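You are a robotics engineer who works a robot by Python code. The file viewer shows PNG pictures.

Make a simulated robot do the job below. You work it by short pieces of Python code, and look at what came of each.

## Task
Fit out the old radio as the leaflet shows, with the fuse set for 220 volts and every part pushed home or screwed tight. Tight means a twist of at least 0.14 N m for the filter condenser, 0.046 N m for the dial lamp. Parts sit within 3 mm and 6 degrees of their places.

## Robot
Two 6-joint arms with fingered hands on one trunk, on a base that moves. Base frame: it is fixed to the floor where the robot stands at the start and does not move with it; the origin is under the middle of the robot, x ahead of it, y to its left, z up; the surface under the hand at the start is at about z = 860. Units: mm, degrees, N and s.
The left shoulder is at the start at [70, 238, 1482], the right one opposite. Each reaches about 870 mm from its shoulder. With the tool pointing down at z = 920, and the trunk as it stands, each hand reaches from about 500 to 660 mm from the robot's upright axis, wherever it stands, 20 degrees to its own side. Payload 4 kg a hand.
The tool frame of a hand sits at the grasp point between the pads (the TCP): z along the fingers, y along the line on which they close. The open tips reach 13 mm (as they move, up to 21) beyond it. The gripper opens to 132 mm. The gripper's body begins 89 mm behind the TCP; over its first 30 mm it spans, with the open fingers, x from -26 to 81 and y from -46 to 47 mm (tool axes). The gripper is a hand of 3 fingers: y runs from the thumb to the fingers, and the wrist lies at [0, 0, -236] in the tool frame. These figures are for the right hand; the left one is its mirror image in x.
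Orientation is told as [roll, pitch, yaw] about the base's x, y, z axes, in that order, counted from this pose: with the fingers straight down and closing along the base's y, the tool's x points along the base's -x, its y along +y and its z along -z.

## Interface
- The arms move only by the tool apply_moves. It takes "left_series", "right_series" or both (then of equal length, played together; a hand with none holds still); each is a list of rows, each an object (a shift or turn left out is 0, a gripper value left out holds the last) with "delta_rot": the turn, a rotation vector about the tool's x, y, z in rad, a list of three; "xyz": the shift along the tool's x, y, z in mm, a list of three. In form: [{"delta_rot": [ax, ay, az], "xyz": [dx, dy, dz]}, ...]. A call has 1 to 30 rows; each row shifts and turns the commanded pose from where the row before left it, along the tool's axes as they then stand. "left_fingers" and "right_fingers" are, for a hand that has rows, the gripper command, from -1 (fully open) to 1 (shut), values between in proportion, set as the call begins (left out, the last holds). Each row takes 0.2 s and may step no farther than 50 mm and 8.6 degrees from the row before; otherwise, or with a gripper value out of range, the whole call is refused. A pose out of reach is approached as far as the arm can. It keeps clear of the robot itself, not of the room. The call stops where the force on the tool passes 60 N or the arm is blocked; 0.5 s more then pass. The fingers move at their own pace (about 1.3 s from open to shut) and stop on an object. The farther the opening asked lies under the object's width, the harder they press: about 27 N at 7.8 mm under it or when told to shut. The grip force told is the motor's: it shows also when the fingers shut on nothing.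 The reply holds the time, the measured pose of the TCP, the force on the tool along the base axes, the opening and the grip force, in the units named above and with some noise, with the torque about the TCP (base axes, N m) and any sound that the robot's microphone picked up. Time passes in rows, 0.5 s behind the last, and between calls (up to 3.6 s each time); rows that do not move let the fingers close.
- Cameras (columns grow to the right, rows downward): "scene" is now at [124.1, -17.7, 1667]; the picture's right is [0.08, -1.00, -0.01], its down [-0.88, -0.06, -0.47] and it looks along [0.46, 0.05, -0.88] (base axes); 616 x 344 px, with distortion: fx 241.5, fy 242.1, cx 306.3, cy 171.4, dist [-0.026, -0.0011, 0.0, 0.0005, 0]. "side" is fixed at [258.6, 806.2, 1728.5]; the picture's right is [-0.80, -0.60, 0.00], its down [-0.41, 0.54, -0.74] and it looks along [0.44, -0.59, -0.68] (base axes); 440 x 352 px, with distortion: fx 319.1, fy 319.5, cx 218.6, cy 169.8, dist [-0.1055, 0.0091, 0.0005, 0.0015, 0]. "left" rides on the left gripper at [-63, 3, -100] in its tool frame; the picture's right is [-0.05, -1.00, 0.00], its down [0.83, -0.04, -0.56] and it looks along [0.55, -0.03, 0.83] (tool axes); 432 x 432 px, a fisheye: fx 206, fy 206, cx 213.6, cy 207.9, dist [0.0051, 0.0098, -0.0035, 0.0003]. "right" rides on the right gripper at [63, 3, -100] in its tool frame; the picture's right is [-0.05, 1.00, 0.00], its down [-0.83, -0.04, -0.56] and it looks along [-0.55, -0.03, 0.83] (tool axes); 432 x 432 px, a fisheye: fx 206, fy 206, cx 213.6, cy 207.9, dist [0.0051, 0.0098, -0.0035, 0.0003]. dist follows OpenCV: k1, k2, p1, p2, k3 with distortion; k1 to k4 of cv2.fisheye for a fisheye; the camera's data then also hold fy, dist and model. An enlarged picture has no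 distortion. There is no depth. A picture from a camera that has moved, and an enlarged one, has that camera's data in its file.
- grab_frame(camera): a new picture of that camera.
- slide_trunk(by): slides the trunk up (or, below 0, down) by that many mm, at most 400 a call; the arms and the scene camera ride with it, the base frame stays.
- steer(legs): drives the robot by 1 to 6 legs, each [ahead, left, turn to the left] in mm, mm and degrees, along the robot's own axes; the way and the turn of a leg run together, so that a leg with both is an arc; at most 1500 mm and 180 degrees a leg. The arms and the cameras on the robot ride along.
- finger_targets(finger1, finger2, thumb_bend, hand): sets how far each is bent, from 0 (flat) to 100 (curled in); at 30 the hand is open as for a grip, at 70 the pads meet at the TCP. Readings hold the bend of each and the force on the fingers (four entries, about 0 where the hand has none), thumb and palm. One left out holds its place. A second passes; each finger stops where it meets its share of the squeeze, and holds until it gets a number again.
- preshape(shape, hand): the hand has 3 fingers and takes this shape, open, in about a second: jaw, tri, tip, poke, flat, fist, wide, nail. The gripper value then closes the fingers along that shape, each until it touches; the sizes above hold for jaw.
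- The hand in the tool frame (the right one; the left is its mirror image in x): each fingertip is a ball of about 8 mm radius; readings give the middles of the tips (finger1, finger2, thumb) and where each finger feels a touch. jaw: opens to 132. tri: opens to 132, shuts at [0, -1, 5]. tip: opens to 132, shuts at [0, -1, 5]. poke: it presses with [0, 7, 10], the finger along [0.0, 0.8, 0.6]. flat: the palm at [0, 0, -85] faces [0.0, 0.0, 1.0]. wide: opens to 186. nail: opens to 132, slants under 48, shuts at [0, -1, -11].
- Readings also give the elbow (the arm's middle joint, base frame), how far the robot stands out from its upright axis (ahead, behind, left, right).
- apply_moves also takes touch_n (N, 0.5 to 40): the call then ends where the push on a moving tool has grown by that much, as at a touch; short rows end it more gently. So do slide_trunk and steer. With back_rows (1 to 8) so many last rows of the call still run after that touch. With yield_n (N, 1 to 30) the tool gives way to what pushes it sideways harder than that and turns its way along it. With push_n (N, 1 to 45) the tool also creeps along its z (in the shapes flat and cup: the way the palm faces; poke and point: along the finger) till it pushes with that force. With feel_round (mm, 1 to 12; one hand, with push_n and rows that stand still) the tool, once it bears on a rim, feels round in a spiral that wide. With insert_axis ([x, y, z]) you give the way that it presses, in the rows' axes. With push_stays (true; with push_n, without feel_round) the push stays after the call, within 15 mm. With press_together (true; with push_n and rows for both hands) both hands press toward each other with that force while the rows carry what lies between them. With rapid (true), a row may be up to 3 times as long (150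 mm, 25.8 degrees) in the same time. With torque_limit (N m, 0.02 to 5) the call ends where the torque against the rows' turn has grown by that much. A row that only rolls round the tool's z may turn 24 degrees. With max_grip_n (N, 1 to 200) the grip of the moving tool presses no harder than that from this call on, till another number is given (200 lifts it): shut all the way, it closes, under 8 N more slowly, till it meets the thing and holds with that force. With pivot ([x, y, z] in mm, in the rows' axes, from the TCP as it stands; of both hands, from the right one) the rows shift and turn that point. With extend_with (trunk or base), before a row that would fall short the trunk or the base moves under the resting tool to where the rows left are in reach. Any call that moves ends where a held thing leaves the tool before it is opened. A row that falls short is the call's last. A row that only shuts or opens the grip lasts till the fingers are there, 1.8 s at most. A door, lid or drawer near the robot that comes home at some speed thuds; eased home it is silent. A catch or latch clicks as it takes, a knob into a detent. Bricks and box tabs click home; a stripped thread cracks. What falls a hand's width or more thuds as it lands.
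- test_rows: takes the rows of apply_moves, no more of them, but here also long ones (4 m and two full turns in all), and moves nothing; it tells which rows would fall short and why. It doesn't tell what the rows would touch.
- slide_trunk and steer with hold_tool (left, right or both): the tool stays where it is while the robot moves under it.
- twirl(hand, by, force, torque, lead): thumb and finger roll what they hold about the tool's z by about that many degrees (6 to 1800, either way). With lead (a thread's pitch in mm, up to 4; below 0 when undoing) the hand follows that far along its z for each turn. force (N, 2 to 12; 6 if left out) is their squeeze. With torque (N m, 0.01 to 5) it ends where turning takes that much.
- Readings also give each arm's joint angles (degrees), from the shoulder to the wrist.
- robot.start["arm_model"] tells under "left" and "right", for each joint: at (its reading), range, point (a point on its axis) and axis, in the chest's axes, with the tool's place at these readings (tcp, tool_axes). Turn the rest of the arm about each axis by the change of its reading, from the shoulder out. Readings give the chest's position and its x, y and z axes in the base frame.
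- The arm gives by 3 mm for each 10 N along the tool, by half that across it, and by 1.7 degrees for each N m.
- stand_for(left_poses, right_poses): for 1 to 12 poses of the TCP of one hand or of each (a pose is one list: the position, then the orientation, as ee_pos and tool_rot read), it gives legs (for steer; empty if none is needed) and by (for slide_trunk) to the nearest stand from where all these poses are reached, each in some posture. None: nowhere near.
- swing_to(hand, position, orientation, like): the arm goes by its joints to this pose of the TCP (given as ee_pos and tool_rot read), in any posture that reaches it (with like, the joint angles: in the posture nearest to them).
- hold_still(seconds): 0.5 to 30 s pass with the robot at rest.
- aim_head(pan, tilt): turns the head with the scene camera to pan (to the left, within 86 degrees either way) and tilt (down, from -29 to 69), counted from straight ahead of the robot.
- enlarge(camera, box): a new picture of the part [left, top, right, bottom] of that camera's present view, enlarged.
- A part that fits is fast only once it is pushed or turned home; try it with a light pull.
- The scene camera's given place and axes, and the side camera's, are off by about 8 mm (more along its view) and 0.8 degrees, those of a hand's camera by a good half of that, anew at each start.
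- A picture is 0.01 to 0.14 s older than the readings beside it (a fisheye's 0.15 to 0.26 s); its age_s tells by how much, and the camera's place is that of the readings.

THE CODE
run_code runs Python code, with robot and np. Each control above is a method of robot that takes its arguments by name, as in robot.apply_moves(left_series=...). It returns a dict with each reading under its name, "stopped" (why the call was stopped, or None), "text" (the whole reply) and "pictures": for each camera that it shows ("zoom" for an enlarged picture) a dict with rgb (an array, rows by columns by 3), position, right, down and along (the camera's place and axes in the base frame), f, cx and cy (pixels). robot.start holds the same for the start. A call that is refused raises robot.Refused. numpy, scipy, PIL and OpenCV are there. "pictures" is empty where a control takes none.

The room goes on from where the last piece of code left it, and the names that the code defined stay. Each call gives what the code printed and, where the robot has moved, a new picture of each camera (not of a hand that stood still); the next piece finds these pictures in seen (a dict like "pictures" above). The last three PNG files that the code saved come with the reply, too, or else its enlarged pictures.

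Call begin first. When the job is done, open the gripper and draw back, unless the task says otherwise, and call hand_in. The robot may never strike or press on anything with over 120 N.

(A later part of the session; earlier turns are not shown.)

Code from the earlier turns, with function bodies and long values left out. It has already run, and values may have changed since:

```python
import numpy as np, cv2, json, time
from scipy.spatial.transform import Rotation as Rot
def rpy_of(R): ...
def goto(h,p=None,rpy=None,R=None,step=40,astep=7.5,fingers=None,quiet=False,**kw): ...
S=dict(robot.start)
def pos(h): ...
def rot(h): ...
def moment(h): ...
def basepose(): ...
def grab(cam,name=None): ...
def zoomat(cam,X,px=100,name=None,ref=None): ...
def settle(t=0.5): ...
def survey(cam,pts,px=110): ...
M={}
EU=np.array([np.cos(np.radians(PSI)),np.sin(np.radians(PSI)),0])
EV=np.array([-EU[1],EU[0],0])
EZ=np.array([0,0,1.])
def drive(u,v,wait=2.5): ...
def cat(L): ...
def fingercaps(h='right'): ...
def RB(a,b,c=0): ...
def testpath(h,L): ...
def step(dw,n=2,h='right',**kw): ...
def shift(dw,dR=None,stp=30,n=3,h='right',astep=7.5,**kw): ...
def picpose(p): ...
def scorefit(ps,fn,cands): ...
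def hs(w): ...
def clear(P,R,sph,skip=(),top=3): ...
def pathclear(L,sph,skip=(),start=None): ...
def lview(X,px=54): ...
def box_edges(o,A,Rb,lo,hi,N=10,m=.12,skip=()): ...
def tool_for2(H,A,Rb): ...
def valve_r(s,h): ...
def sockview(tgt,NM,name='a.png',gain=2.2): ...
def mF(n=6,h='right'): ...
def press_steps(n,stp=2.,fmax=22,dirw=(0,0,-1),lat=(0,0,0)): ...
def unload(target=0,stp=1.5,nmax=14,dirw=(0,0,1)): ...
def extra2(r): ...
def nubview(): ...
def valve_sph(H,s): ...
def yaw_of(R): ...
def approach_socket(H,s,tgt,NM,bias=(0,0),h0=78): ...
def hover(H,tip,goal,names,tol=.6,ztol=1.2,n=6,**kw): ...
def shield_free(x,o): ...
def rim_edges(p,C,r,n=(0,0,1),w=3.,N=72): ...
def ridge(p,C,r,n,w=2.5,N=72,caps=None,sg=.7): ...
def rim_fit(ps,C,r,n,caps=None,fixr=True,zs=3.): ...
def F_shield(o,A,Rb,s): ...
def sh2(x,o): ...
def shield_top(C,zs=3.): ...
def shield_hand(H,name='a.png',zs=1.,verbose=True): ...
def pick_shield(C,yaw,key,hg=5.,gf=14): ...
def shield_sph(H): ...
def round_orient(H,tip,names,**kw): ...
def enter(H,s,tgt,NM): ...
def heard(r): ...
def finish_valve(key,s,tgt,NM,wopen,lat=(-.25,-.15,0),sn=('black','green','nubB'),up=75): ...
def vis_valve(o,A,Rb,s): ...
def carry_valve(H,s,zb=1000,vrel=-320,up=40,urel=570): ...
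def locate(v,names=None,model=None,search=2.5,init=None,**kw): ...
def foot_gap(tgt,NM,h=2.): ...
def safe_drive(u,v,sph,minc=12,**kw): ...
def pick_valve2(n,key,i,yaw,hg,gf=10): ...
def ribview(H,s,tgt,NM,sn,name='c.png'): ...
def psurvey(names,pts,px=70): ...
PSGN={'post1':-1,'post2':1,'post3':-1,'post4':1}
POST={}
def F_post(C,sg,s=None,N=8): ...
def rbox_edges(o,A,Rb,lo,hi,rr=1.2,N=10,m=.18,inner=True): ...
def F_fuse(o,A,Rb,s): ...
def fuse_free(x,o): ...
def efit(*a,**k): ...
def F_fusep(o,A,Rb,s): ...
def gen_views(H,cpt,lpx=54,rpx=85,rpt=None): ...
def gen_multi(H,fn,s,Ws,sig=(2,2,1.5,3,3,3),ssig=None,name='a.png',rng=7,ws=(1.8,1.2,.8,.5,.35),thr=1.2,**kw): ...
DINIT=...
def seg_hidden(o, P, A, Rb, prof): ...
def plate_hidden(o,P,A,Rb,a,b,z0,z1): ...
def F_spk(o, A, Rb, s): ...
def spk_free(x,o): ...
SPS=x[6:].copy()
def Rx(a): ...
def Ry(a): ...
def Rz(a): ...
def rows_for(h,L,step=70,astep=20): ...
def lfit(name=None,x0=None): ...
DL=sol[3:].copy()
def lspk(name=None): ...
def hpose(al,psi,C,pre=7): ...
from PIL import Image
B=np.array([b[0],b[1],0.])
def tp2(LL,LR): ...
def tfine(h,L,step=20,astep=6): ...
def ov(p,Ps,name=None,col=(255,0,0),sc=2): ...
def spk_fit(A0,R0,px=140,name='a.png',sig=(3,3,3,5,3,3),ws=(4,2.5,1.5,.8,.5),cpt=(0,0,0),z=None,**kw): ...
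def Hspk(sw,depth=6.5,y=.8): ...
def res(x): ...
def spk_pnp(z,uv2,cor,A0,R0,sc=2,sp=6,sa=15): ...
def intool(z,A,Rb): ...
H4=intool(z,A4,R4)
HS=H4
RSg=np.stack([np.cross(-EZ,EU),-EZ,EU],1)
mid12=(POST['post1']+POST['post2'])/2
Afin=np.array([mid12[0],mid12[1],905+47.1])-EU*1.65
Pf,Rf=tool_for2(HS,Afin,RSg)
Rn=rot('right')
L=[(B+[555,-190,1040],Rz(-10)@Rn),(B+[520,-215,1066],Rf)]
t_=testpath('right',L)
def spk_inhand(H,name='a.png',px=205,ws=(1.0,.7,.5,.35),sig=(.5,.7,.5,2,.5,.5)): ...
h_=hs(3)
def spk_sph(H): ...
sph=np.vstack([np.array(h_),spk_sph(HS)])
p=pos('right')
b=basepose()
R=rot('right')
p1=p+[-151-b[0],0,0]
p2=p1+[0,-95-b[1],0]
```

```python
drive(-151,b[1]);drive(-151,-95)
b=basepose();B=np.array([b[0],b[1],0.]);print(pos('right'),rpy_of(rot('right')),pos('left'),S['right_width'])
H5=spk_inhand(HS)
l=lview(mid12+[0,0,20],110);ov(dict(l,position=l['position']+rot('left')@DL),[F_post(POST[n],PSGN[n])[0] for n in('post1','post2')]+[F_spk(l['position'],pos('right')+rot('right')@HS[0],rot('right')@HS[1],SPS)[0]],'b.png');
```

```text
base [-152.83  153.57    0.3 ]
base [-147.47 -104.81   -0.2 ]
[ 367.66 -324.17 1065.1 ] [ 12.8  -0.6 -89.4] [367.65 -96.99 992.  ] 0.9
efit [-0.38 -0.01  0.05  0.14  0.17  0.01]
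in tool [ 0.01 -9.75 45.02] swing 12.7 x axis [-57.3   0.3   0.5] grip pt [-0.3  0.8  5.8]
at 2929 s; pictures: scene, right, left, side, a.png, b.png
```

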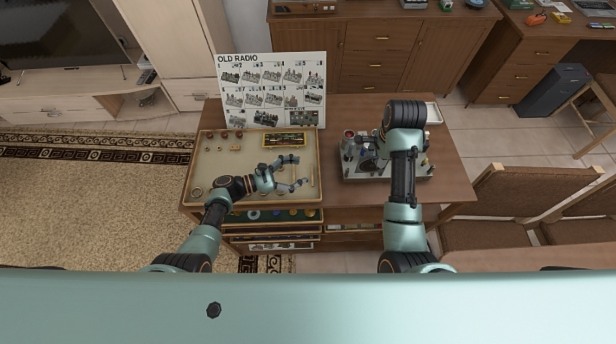

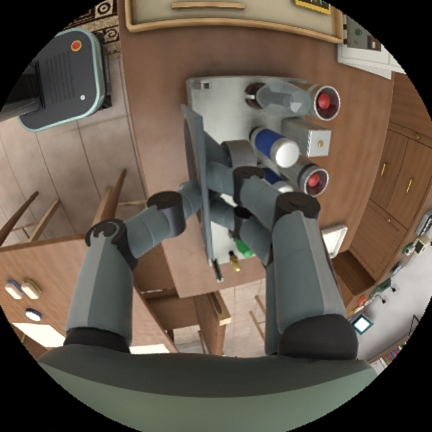

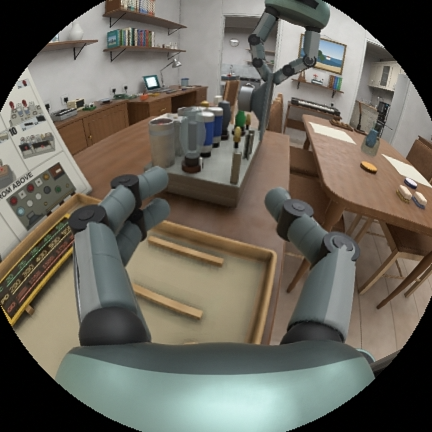

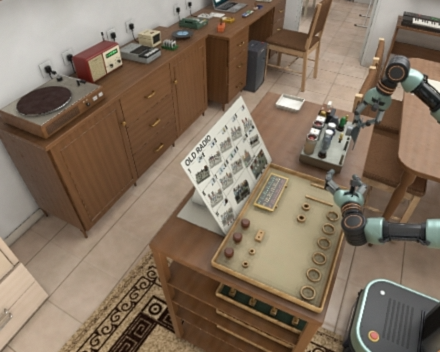

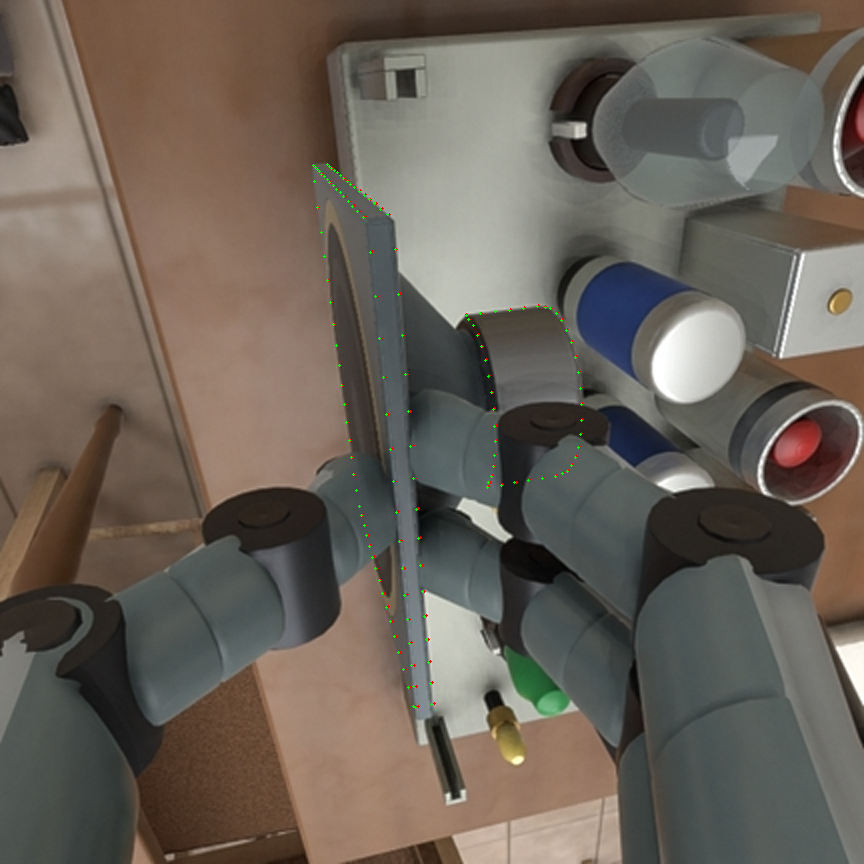

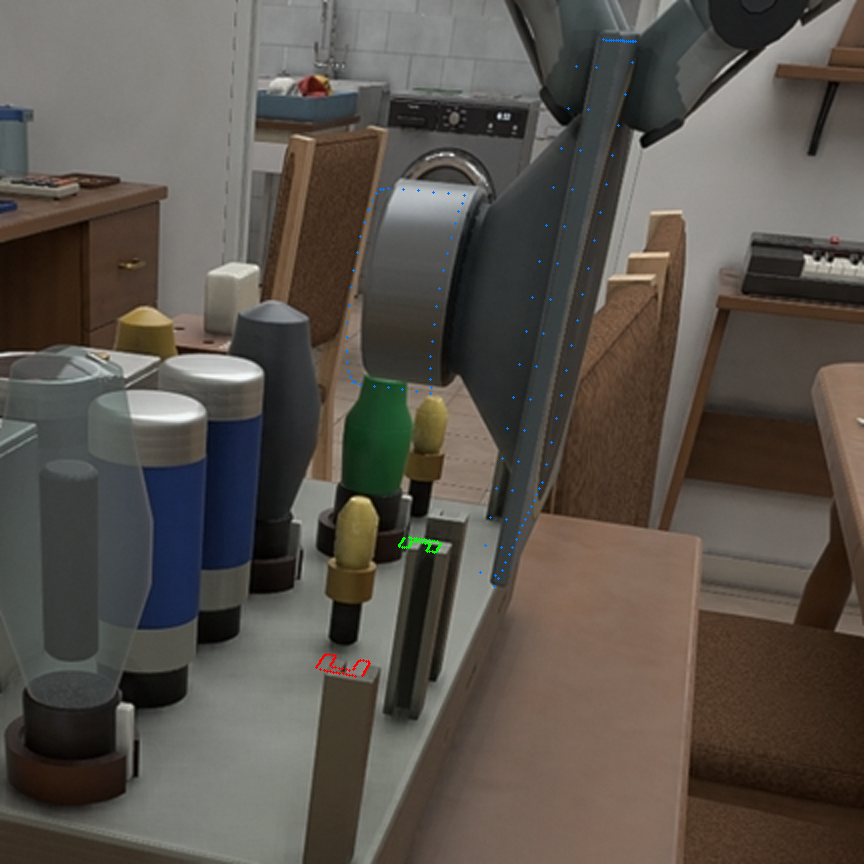

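```python
def post_fit(p,names,d0,search=4,sig=(2,2,.01),name=None,caps=None,ws=(1.2,.8,.5,.3)):
    # returns e: posts seen at POST+e in the picture's frame
    P0=cat([F_post(POST[n],PSGN[n]) for n in names])
    d0=np.array(d0,float)
    if search:
        c=scorefit([p],lambda c,o:(P0[0]+d0+[c[0],c[1],0],),[np.array([i,j]) for i in np.arange(-search,search+.1,.5) for j in np.arange(-search,search+.1,.5)]);d0=d0+[c[0],c[1],0]
    x=efit([p],lambda x,o:(P0[0]+d0+x,P0[1]),[0]*3,list(sig),ws=ws,caps=caps,thr=1.2,verbose=False)
    if name: ov(p,[P0[0]+d0+x],name)
    return d0+x
print('DINIT',DINIT)
v=survey('right',[M['nubA'][0] if not isinstance(M['nubA'],dict) else M['nubA']['C']],110) if False else None
print({k:M[k] for k in ['nubA','sh1']})
z=zoomat('right',POST['post1'],45);e=post_fit(z,['post1'],[0,0,0],search=6,name='a.png');print(e)
```

```text
DINIT [0. 0. 0.]
{'nubA': (array([ 527.45, -327.28,  975.  ]), 3.75), 'sh1': (array([ 525.55, -276.97,  981.6 ]), 20.02)}
[-1.33  1.96 -0.  ]
at 2929 s; pictures: a.png
```

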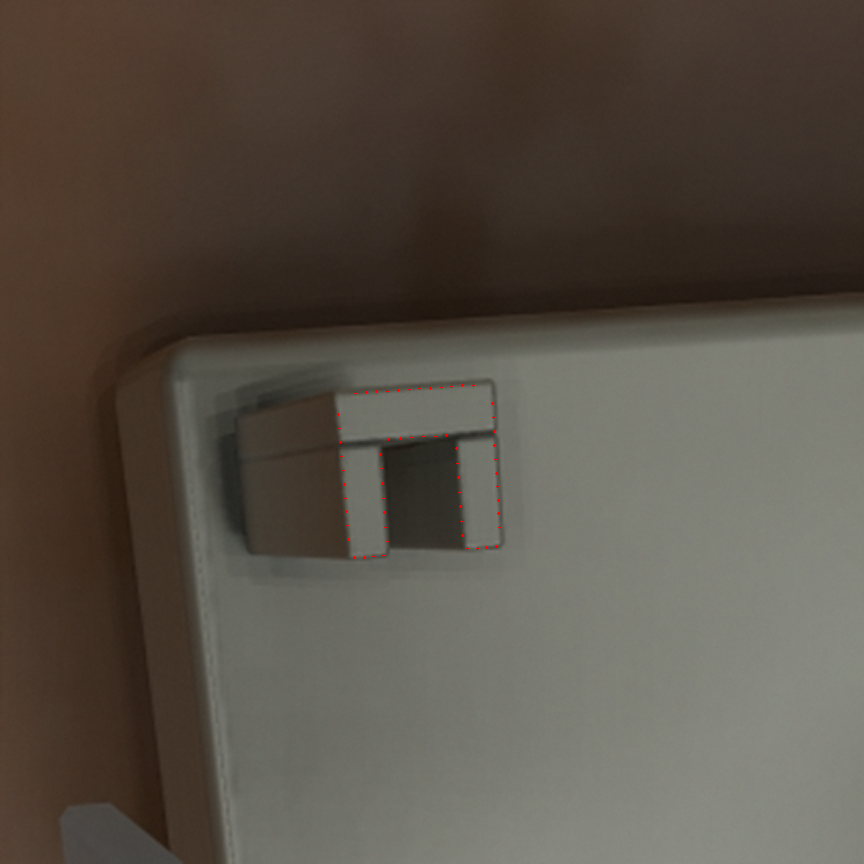

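```python
HS=H5
def spk_pose():
    P,R=picpose(grab('right'));return P,R,P+R@HS[0],R@HS[1]
P,R,A,Rb=spk_pose()
Ag=np.array([mid12[0],mid12[1],955+10+47.1])+e-EU*1.65
Pg,Rg=tool_for2(HS,Ag,RSg);print(Pg-P,np.degrees(Rot.from_matrix(Rg@R.T).as_rotvec()))
print(pathclear([(Pg,Rg)],sph))
shift(Pg-P+[0,0,3],Rg@R.T,stp=3,n=6)
def spk_check(e0,tag=''):
    H=spk_inhand(HS,name='c.png')
    z=zoomat('right',POST['post1']+e0+[0,0,3],42);P,R=picpose(z);A,Rb=P+R@H[0],R@H[1]
    ov(z,[F_post(POST['post1']+e0,PSGN['post1'])[0],F_spk(z['position'],A,Rb,SPS)[0]],'a.png')
    l=lview(mid12+[0,0,12],62);l['position']=l['position']+rot('left')@DL
    ov(l,[np.vstack([F_post(POST[n]+e0,PSGN[n])[0] for n in('post1','post2')]),F_spk(l['position'],A,Rb,SPS)[0]],'b.png')
    return H,z,l,A,Rb
H,z,l,A,Rb=spk_check(e)
```

```text
[26.5  17.06 -9.22] [0.22 0.03 0.42]
[('post1', 9.3), ('post2', 9.4), ('vn_blue', 14.4)]
efit [-0.16  0.13  0.99 -0.02  0.11 -0.09]
in tool [ 0.07 -9.7  44.01] swing 12.8 x axis [-57.3   0.2   0.4] grip pt [-0.2  0.9  4.8]
at 2931 s; pictures: scene, right, side, c.png, a.png, b.png
```

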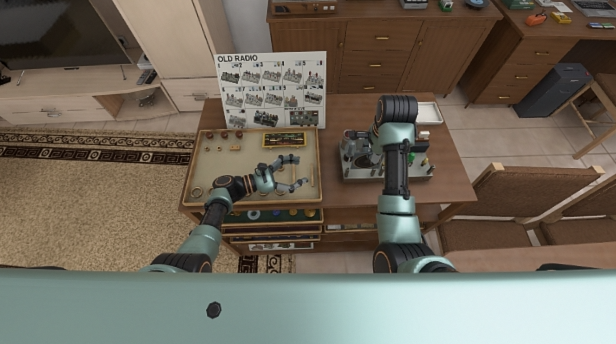

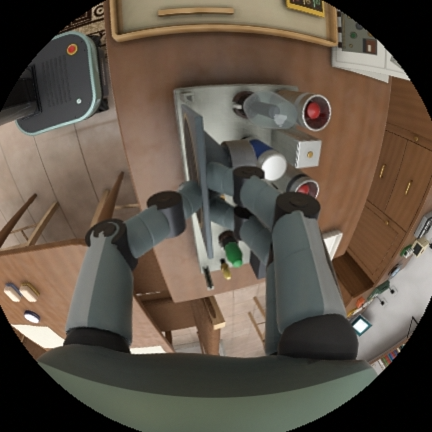

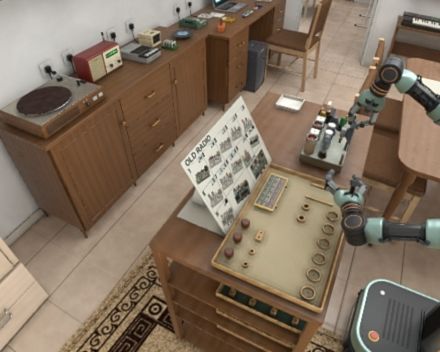

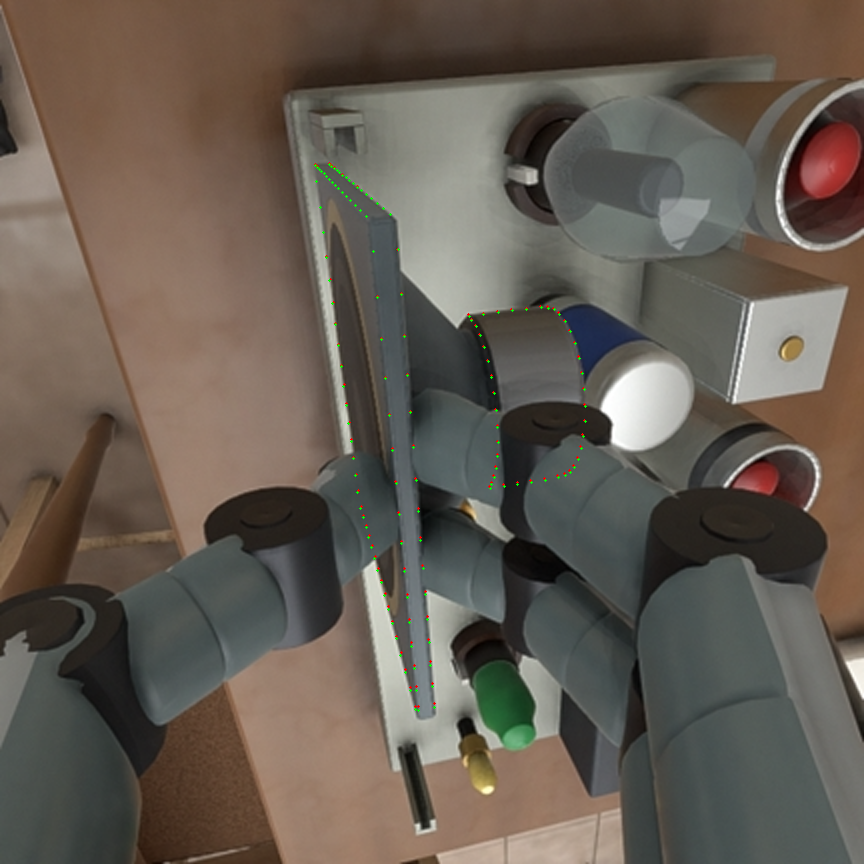

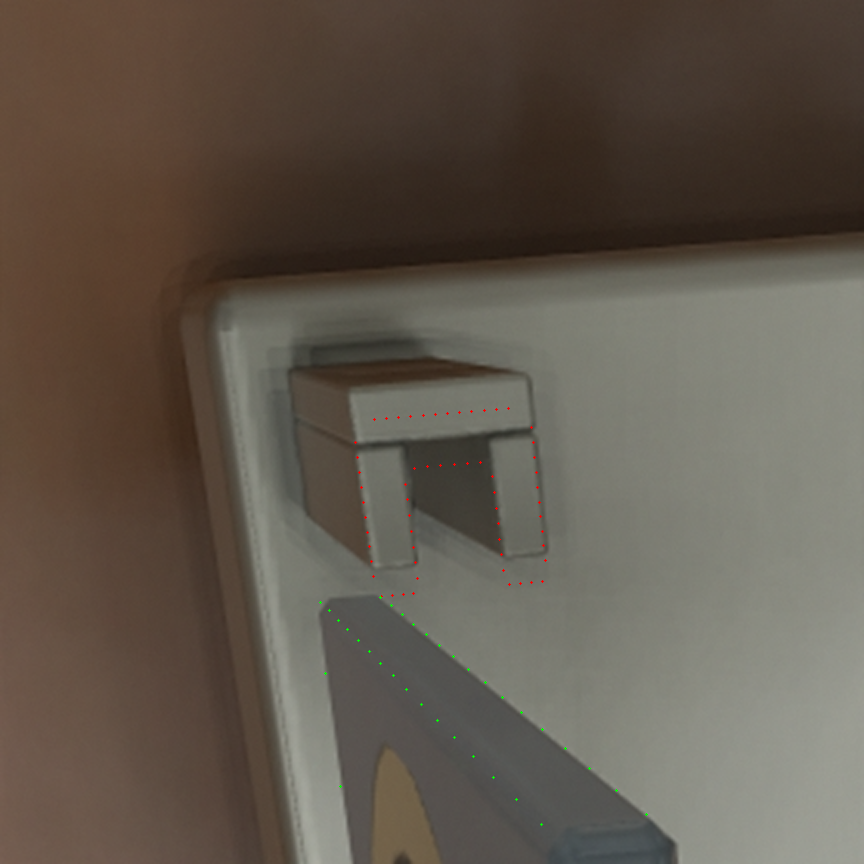

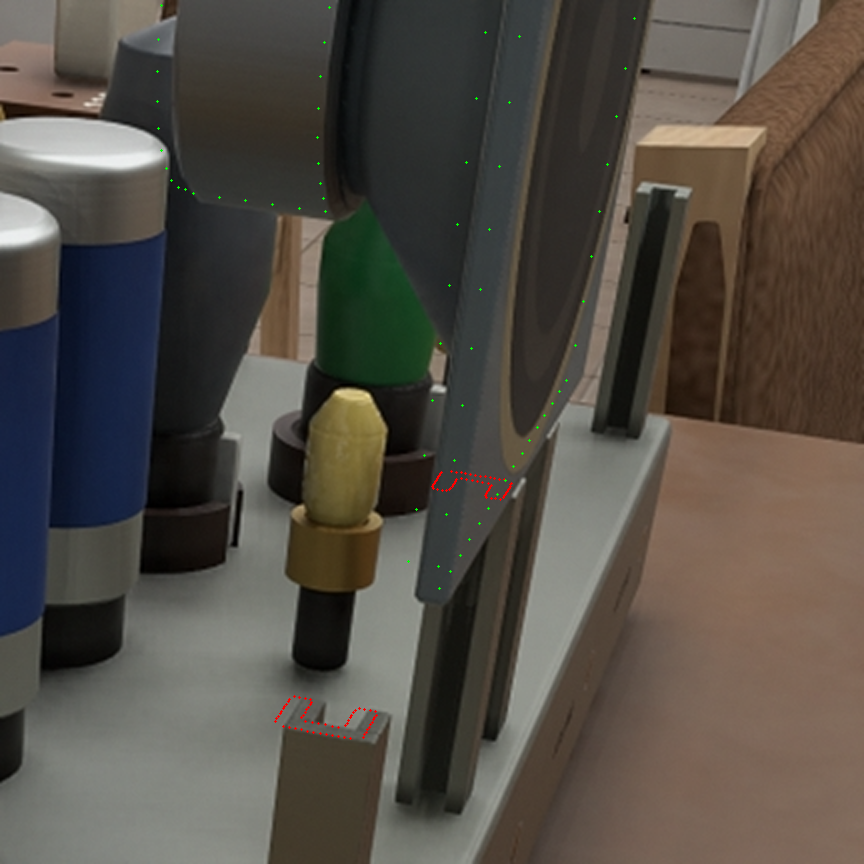

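```python
P,R=picpose(z);print(P,pos('right'),Pg,rpy_of(R),rpy_of(Rg));print(A,Ag,Rb.round(3))
e=post_fit(z,['post1'],e,search=3);print(e)
print('near corner',A+Rb@[-47.1,47.1,1.65],A+Rb@[47.1,47.1,1.65],POST['post1']+e,POST['post2']+e)
print(S['right_joint angles'],S['text'][-600:])
```

```text
[ 384.79 -311.72 1061.99] [ 386.51 -312.67 1062.4 ] [ 392.9  -308.1  1058.16] [ 12.67  -0.78 -89.31] [ 12.73  -0.44 -88.85]
[ 384.98 -312.26 1016.93] [ 393.31 -308.44 1012.1 ] [[ 0.02 -0.    1.  ]
 [-1.   -0.01  0.02]
 [ 0.01 -1.   -0.  ]]
[-1.38  3.55  0.  ]
near corner [ 385.79 -265.5   969.47] [ 387.36 -359.68  970.18] [ 393.68 -258.71  954.96] [ 396.15 -354.89  954.37]
[15.8, -9.9, 0.0, 99.5, -11.4, -102.3, -3.2] ht_joint angles: [15.8, -9.9, 0.0, 99.5, -11.4, -102.3, -3.2]
right_elbow: [74.1, -277.9, 1187.0]
right hand out of reach, approached as far as the arm can: row 10 (row 10: the arm would meet the robot's body; short by 3.0 mm and 0.0 degrees)
right joints allow a turn about the tool's z of: [170.0, -170.0]
trunk travel left (down, up): [-928.0, 12.0]
robot x, y, heading: [-130.8, -125.0, 8.1]
stands out: [580.0, 264.0, 281.0, 323.0]
chest position: [-127.9, -144.0, 1485.0]
chest axes: [[0.9903, 0.1387, -0.0026], [-0.1386, 0.9902, 0.0143], [0.0046, -0.0138, 0.9999]]
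head pan, tilt: [-0.1, 60.1]
at 2931 s; pictures: none, as the robot has not moved
```

```python
goto('right',pos('right')+[-15,-40,4],R=Rg,step=5);print(S['text'][-500:-300])
print(pathclear([(pos('right')+[10,50,0],rot('right'))],sph))
drive(-140,-62)
b=basepose();B=np.array([b[0],b[1],0.]);print(pos('right'),pos('left'))
print(tfine('right',[(Pg+[0,0,3],Rg),(Pg+[3,5,-62],Rg)]))
```

```text
right t 2933.5 pos [ 370.8 -352.6 1067.2] rot [ 12.4  -0.3 -88.4] F [ 0.2 -0.2 -2.2] M [0.   0.02 0.01] w 0.9 g 27.3 stop None
.6], [-10.7, 2.2, 4.5], [1.0, -1.6, 4.6]]
right_joint angles: [14.0, -2.0, 0.0, 104.1, -2.9, -105.5, -2.9]
right_elbow: [69.6, -323.1, 1177.1]
right joints allow a turn about the tool's z of: [170.0, 
[('post2', 20.0), ('post1', 20.2), ('post3', 23.4)]
base [-143.44  -61.23    0.1 ]
[ 379.76 -307.04 1068.5 ] [376.71 -50.81 991.6 ]
every row is in reach
at 2938 s; pictures: scene, right, left, side
```

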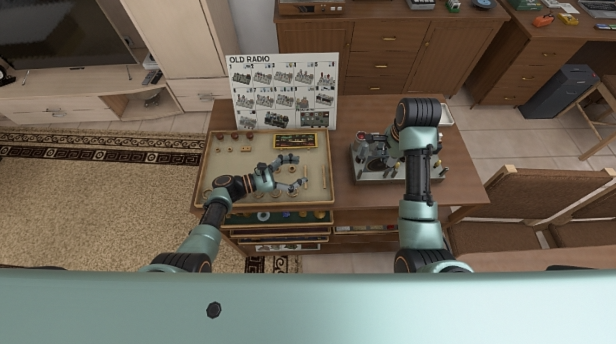

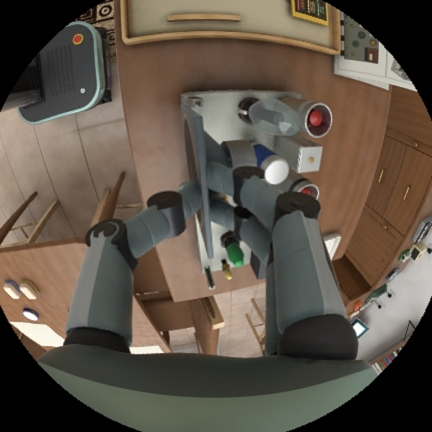

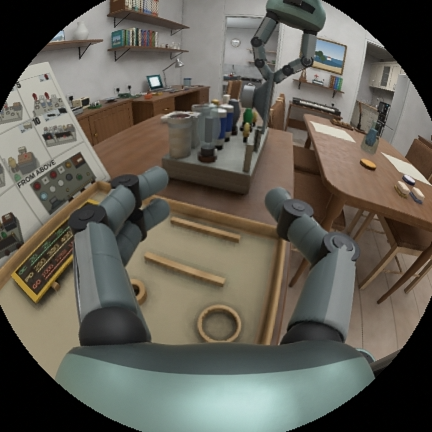

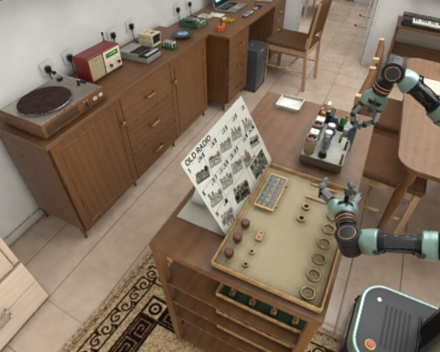

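```python
def spk_err(e0,h,search=3):
    z=zoomat('right',POST['post1']+e0+[0,-3,3],42);P,R=picpose(z);A,Rb=P+R@HS[0],R@HS[1]
    # refine the near lower corner in the same picture (sideways only)
    def g(x,o):
        Pq,T=box_edges(o,A+x[0]*Rb[:,2]+x[1]*Rb[:,0],Rb,[-47.1,-47.1,0],[47.1,47.1,3.3],N=60,m=.01);return Pq,T
    x=efit([z],g,[0,0],[.7,.3],ws=(.8,.5,.3),thr=1.2,verbose=False);A=A+x[0]*Rb[:,2]+x[1]*Rb[:,0]
    P0=F_post(POST['post1'],PSGN['post1']);k=~plate_hidden(z['position'],P0[0]+e0,A,Rb,48.5,48.5,-.8,4.1);P0=(P0[0][k],P0[1][k])
    if search:
        c=scorefit([z],lambda c,o:(P0[0]+e0+[c[0],c[1],0],),[np.array([i,j]) for i in np.arange(-search,search+.1,.4) for j in np.arange(-search,search+.1,.4)]);e0=e0+[c[0],c[1],0]
    e=e0+efit([z],lambda x,o:(P0[0]+e0+x,P0[1]),[0]*3,[1.5,1.5,.01],ws=(.8,.5,.3),thr=1.2,verbose=False)
    ov(z,[P0[0]+e,g([0,0],z['position'])[0]],'a.png')
    c=A+Rb@[-47.1,47.1,1.65];err=POST['post1']+e-EV*1.0+[0,0,h]-c
    print('e',e.round(2),'plate fit',x.round(2),'err',err.round(2),'rot',np.degrees(Rot.from_matrix(RSg@Rb.T).as_rotvec()).round(2));return e,err,A,Rb,P
HS=spk_inhand(HS,name='c.png')
e,err,A,Rb,P=spk_err(e,10,5)
dR=RSg@Rb.T;lever=A+Rb@[-47.1,47.1,1.65]-P
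shift(err-(dR@lever-lever),dR,stp=3,n=6)
for i in range(3):
    e,err,A,Rb,P=spk_err(e,6)
    if np.linalg.norm(err[:2])<.4 and abs(err[2])<1: break
    if i<2: shift(err*[.7,.7,.9],stp=2,n=6)
l=lview(mid12+[0,0,6],50);l['position']=l['position']+rot('left')@DL
ov(l,[np.vstack([F_post(POST[n]+e,PSGN[n])[0] for n in('post1','post2')]),F_spk(l['position'],A,Rb,SPS)[0]],'b.png');
```

```text
efit [-0.14  0.09  0.8   0.08 -0.04 -0.02]
in tool [ 0.09 -9.65 44.23] swing 12.6 x axis [-57.3   0.3   0.5] grip pt [-0.2  0.8  5. ]
e [-0.85  0.69  0.  ] plate fit [0.02 0.02] err [ 17.11  -0.67 -11.4 ] rot [ 0.07 -0.25 -0.74]
e [-1.04  2.5   0.  ] plate fit [0.07 0.08] err [ 0.07  0.7  -2.99] rot [-0.03  0.1  -0.2 ]
e [-0.69  1.31  0.  ] plate fit [0.03 0.05] err [-0.4  -1.   -0.72] rot [-0.01  0.18 -0.27]
e [-0.52  1.99  0.  ] plate fit [-0.    0.01] err [-0.33 -0.7   1.22] rot [-0.01  0.06 -0.06]
at 2944 s; pictures: scene, right, side, c.png, a.png, b.png
```

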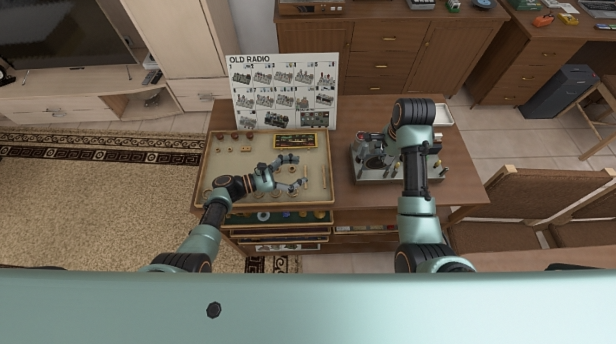

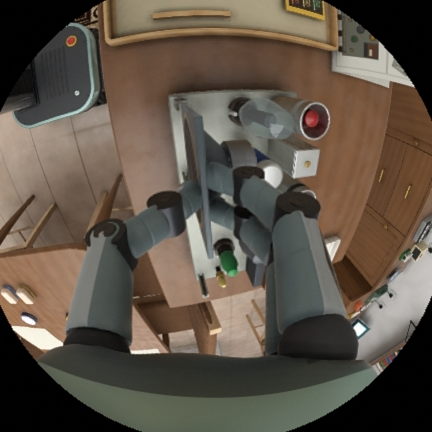

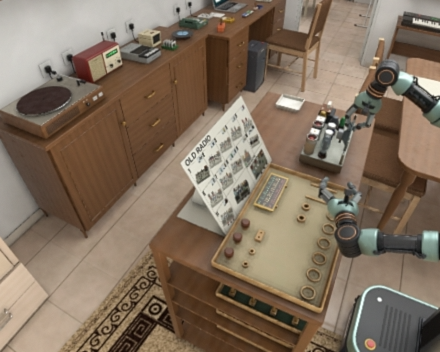

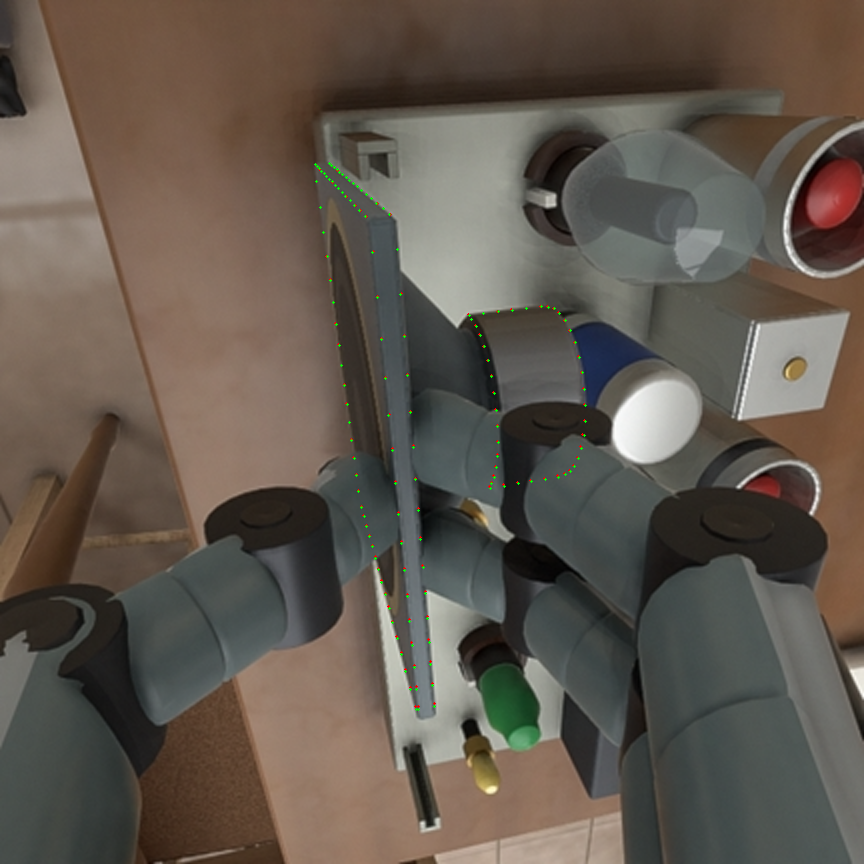

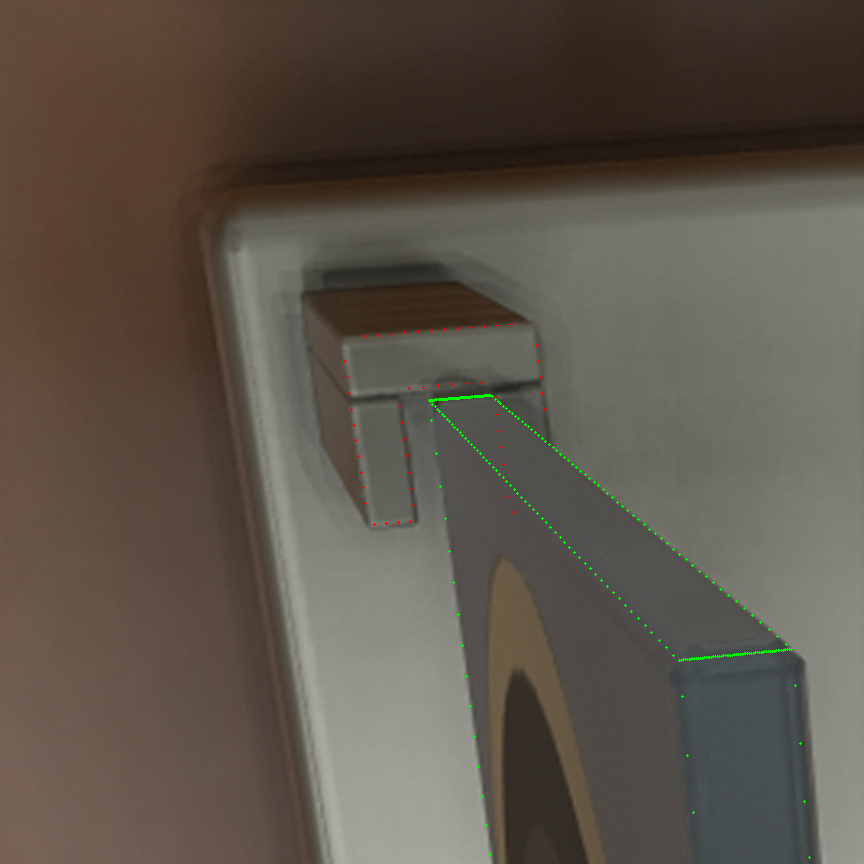

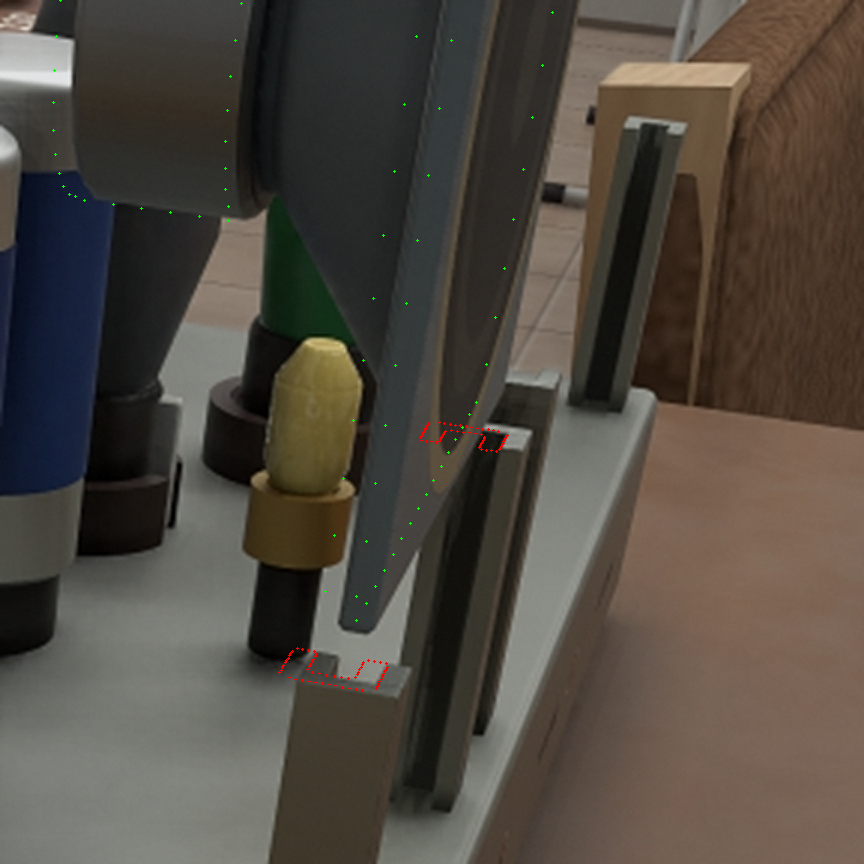

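```python
shift(np.array([-.2,-.5,-1.5]),stp=1,n=6)
for i in range(3):
    e,err,A,Rb,P=spk_err(e,2.5)
    if np.linalg.norm(err[:2])<.45: break
    if i<2: shift(err*[.7,.7,.5],stp=1,n=6)
F0=mF(6);print('F0',F0)
for i in range(4):
    r=step(np.array([0,0,-1.8]),n=5);F=np.array(S['right_mean force']);print(pos('right').round(1),(F-F0).round(1),moment('right'));extra2(r)
    if (F-F0)[2]>1.5: break
e,err,A,Rb,P=spk_err(e,0,1.2)
l=lview(mid12+[0,0,6],50);l['position']=l['position']+rot('left')@DL;ov(l,[],'b.png');
```

```text
e [-0.42  1.68  0.  ] plate fit [-0.02 -0.  ] err [ 0.35  0.52 -1.46] rot [-0.02  0.02 -0.05]
e [-0.46  2.83  0.  ] plate fit [0.05 0.06] err [-0.04 -0.26 -1.96] rot [-0.06  0.05 -0.13]
F0 [ 0.08 -0.04 -2.66]
[ 395.1 -307.8 1050.2] [-0.2 -0.1  0.2] [0.03 0.04 0.  ]
[ 395.3 -308.1 1048.4] [0.2 1.  2. ] [ 0.01  0.05 -0.01]
e [-0.65  1.88  0.  ] plate fit [-1.17 -0.61] err [ 0.9  -0.88 -1.32] rot [ 0.03  0.17 -0.17]
at 2951 s; pictures: scene, right, side, a.png, b.png
```

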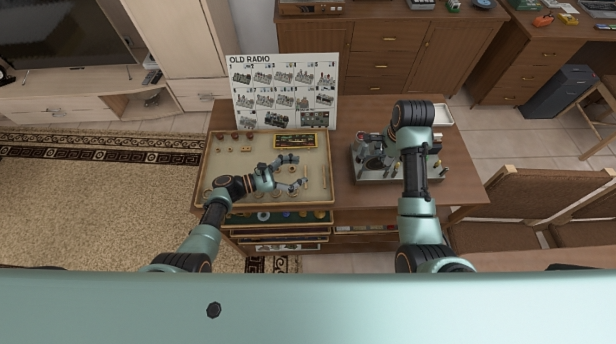

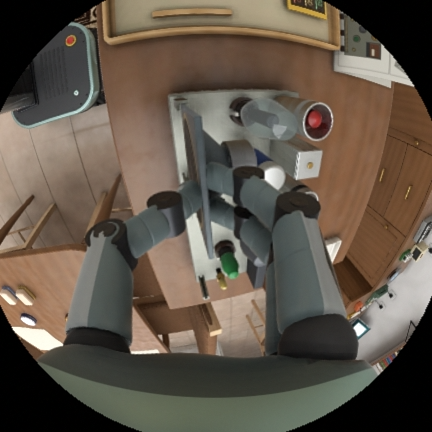

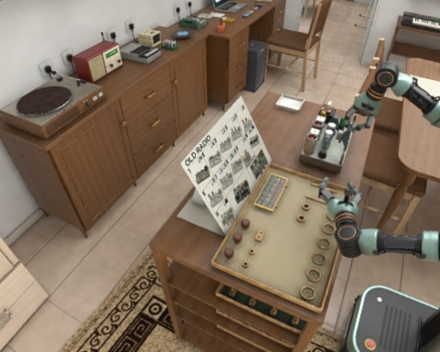

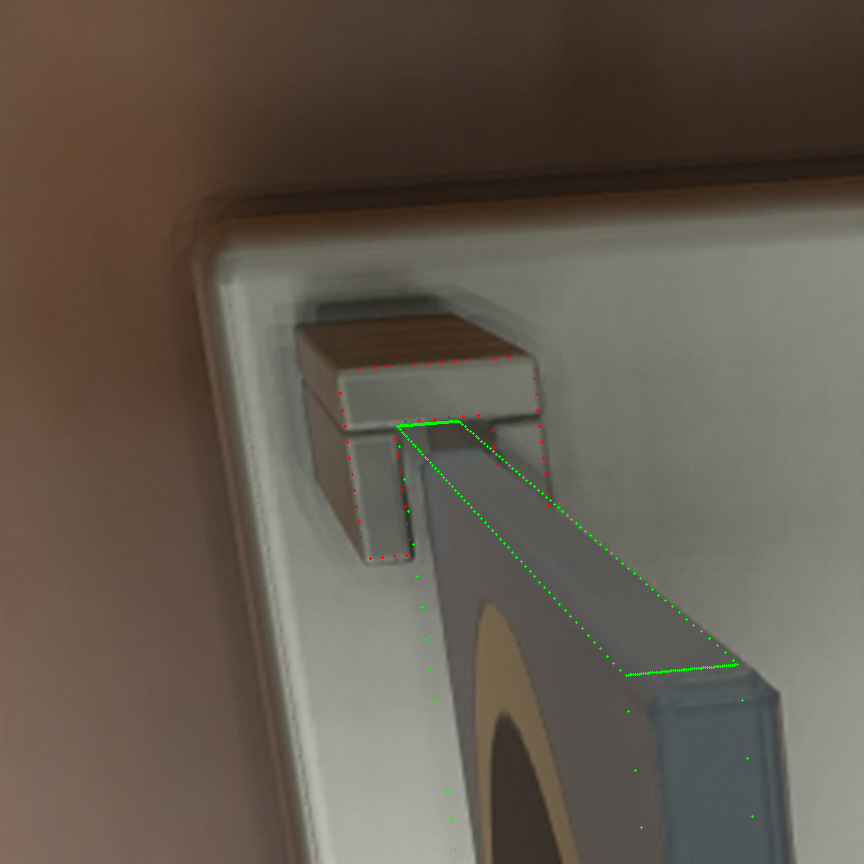

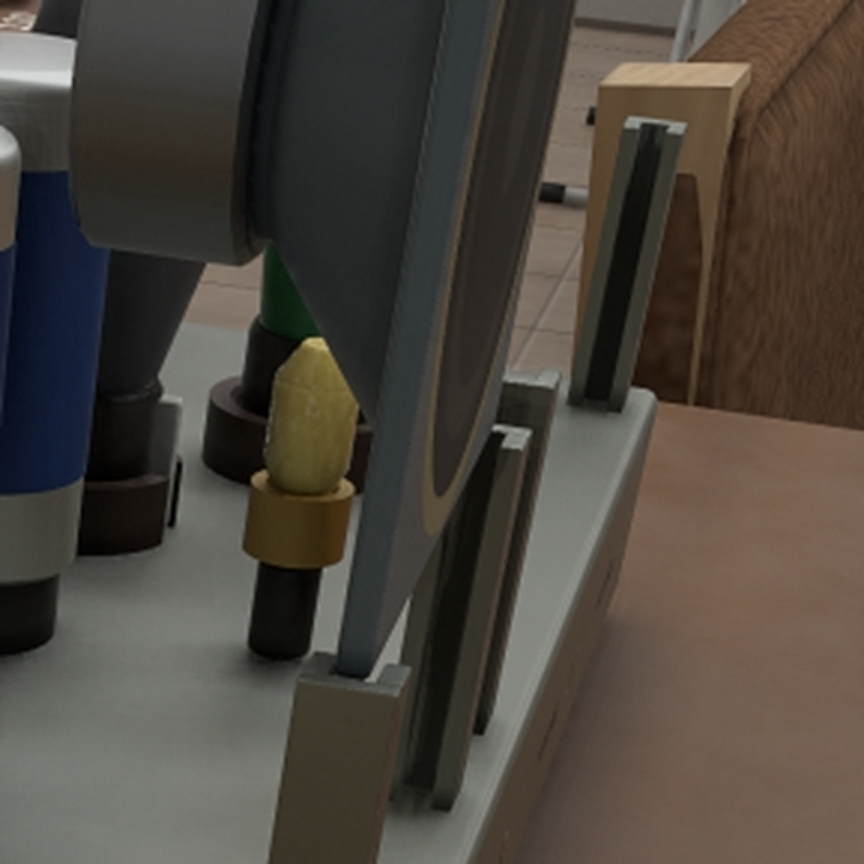

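```python
shift(np.array([0,0,2.2]),stp=1,n=5);print(mF(4)-F0)
HS=spk_inhand(HS,name='c.png')
e,err,A,Rb,P=spk_err(e,1,1.2)
l=lview(POST['post2']+[0,0,0],20);ov(l,[],'b.png');
```

```text
[-0.41  0.27  0.1 ]
efit [-0.07 -0.15  0.1  -0.05 -0.24  0.52]
in tool [ 0.31 -9.74 44.1 ] swing 12.7 x axis [-57.3   0.4   1.1] grip pt [-0.3  0.8  4.9]
e [-0.9   2.51  0.  ] plate fit [-0.45 -0.4 ] err [ 0.41 -1.7  -1.22] rot [-0.58  0.04 -0.4 ]
at 2954 s; pictures: scene, side, c.png, a.png, b.png
```

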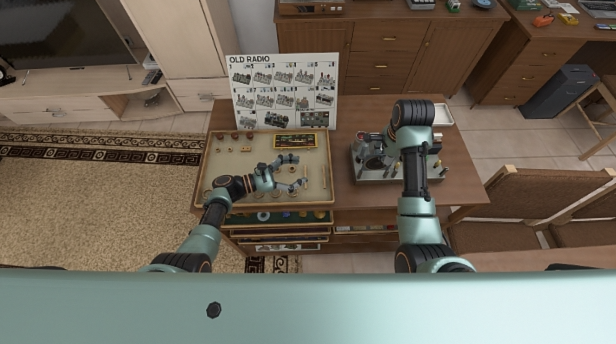

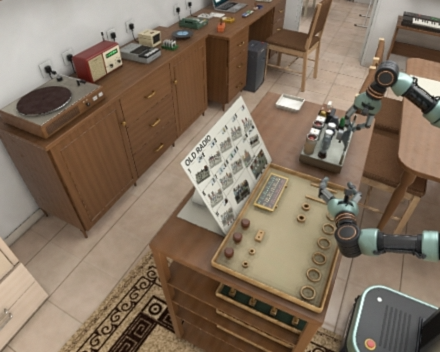

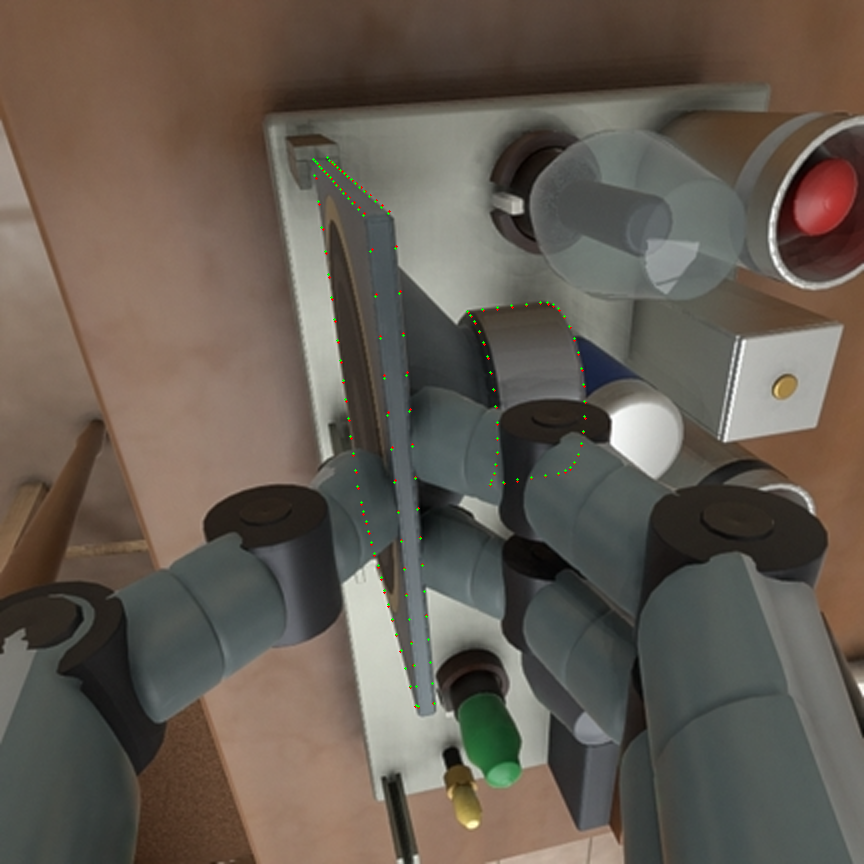

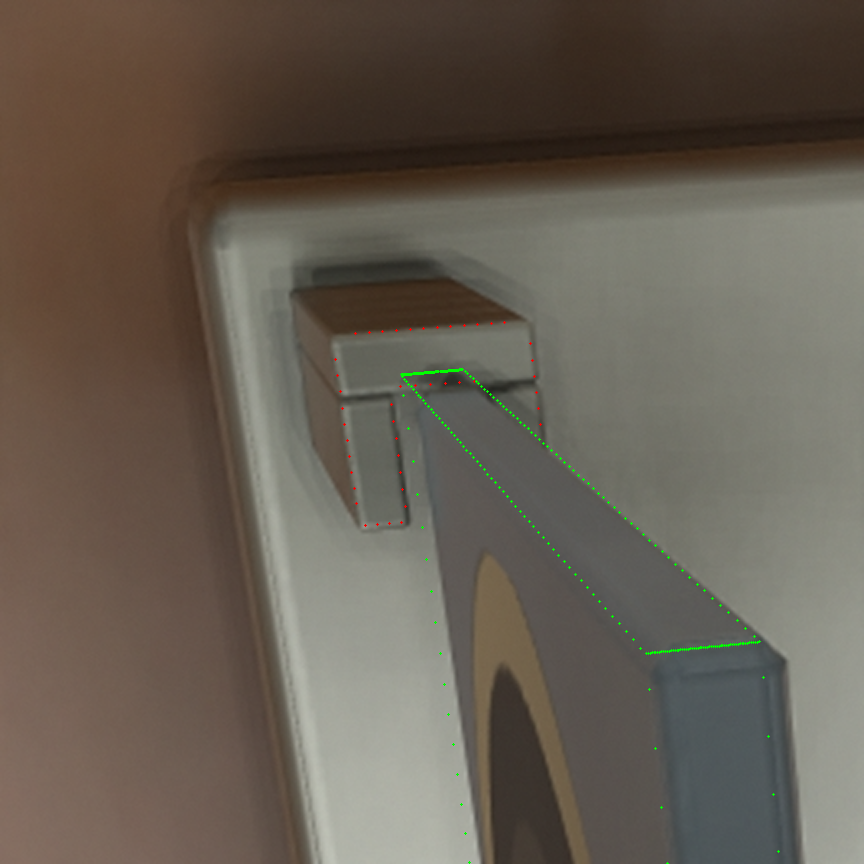

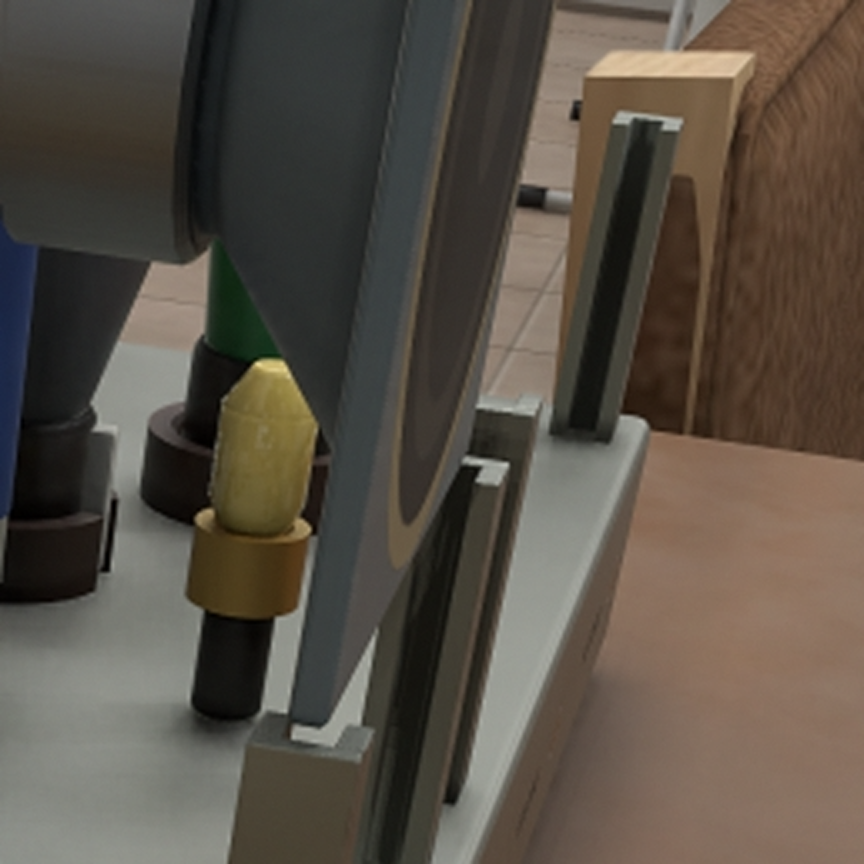

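```python
HS=H5
def spk_look():
    z=zoomat('right',POST['post1']+e+[0,-3,3],42);l=lview(POST['post2']+[0,0,-10],20)
    Image.fromarray(np.hstack([ov(z,[]),ov(l,[])])).save('a.png')
shift(-EU*.8,stp=1,n=5);F0=mF(5)
for i in range(5):
    r=step(np.array([0,0,-1.3]),n=5);F=np.array(S['right_mean force']);print(pos('right').round(1),(F-F0).round(1),moment('right'));extra2(r)
    if (F-F0)[2]>1.2: break
spk_look()
```

```text
[ 394.6 -309.2 1048.6] [-0.2 -0.1 -0.2] [-0.01 -0.01 -0.03]
[ 394.2 -307.6 1046. ] [-0.   0.1  0.1] [ 0.01  0.03 -0.01]
[ 393.8 -308.2 1045.4] [-0.2 -0.2 -0.3] [ 0.02 -0.   -0.04]
[ 393.2 -306.8 1041.9] [-0.3 -0.1  0. ] [ 0.01 -0.01 -0.01]
[ 393.5 -306.8 1041.5] [-0.  -0.1 -0.2] [-0.05  0.05 -0.02]
at 2963 s; pictures: scene, right, side, a.png
```

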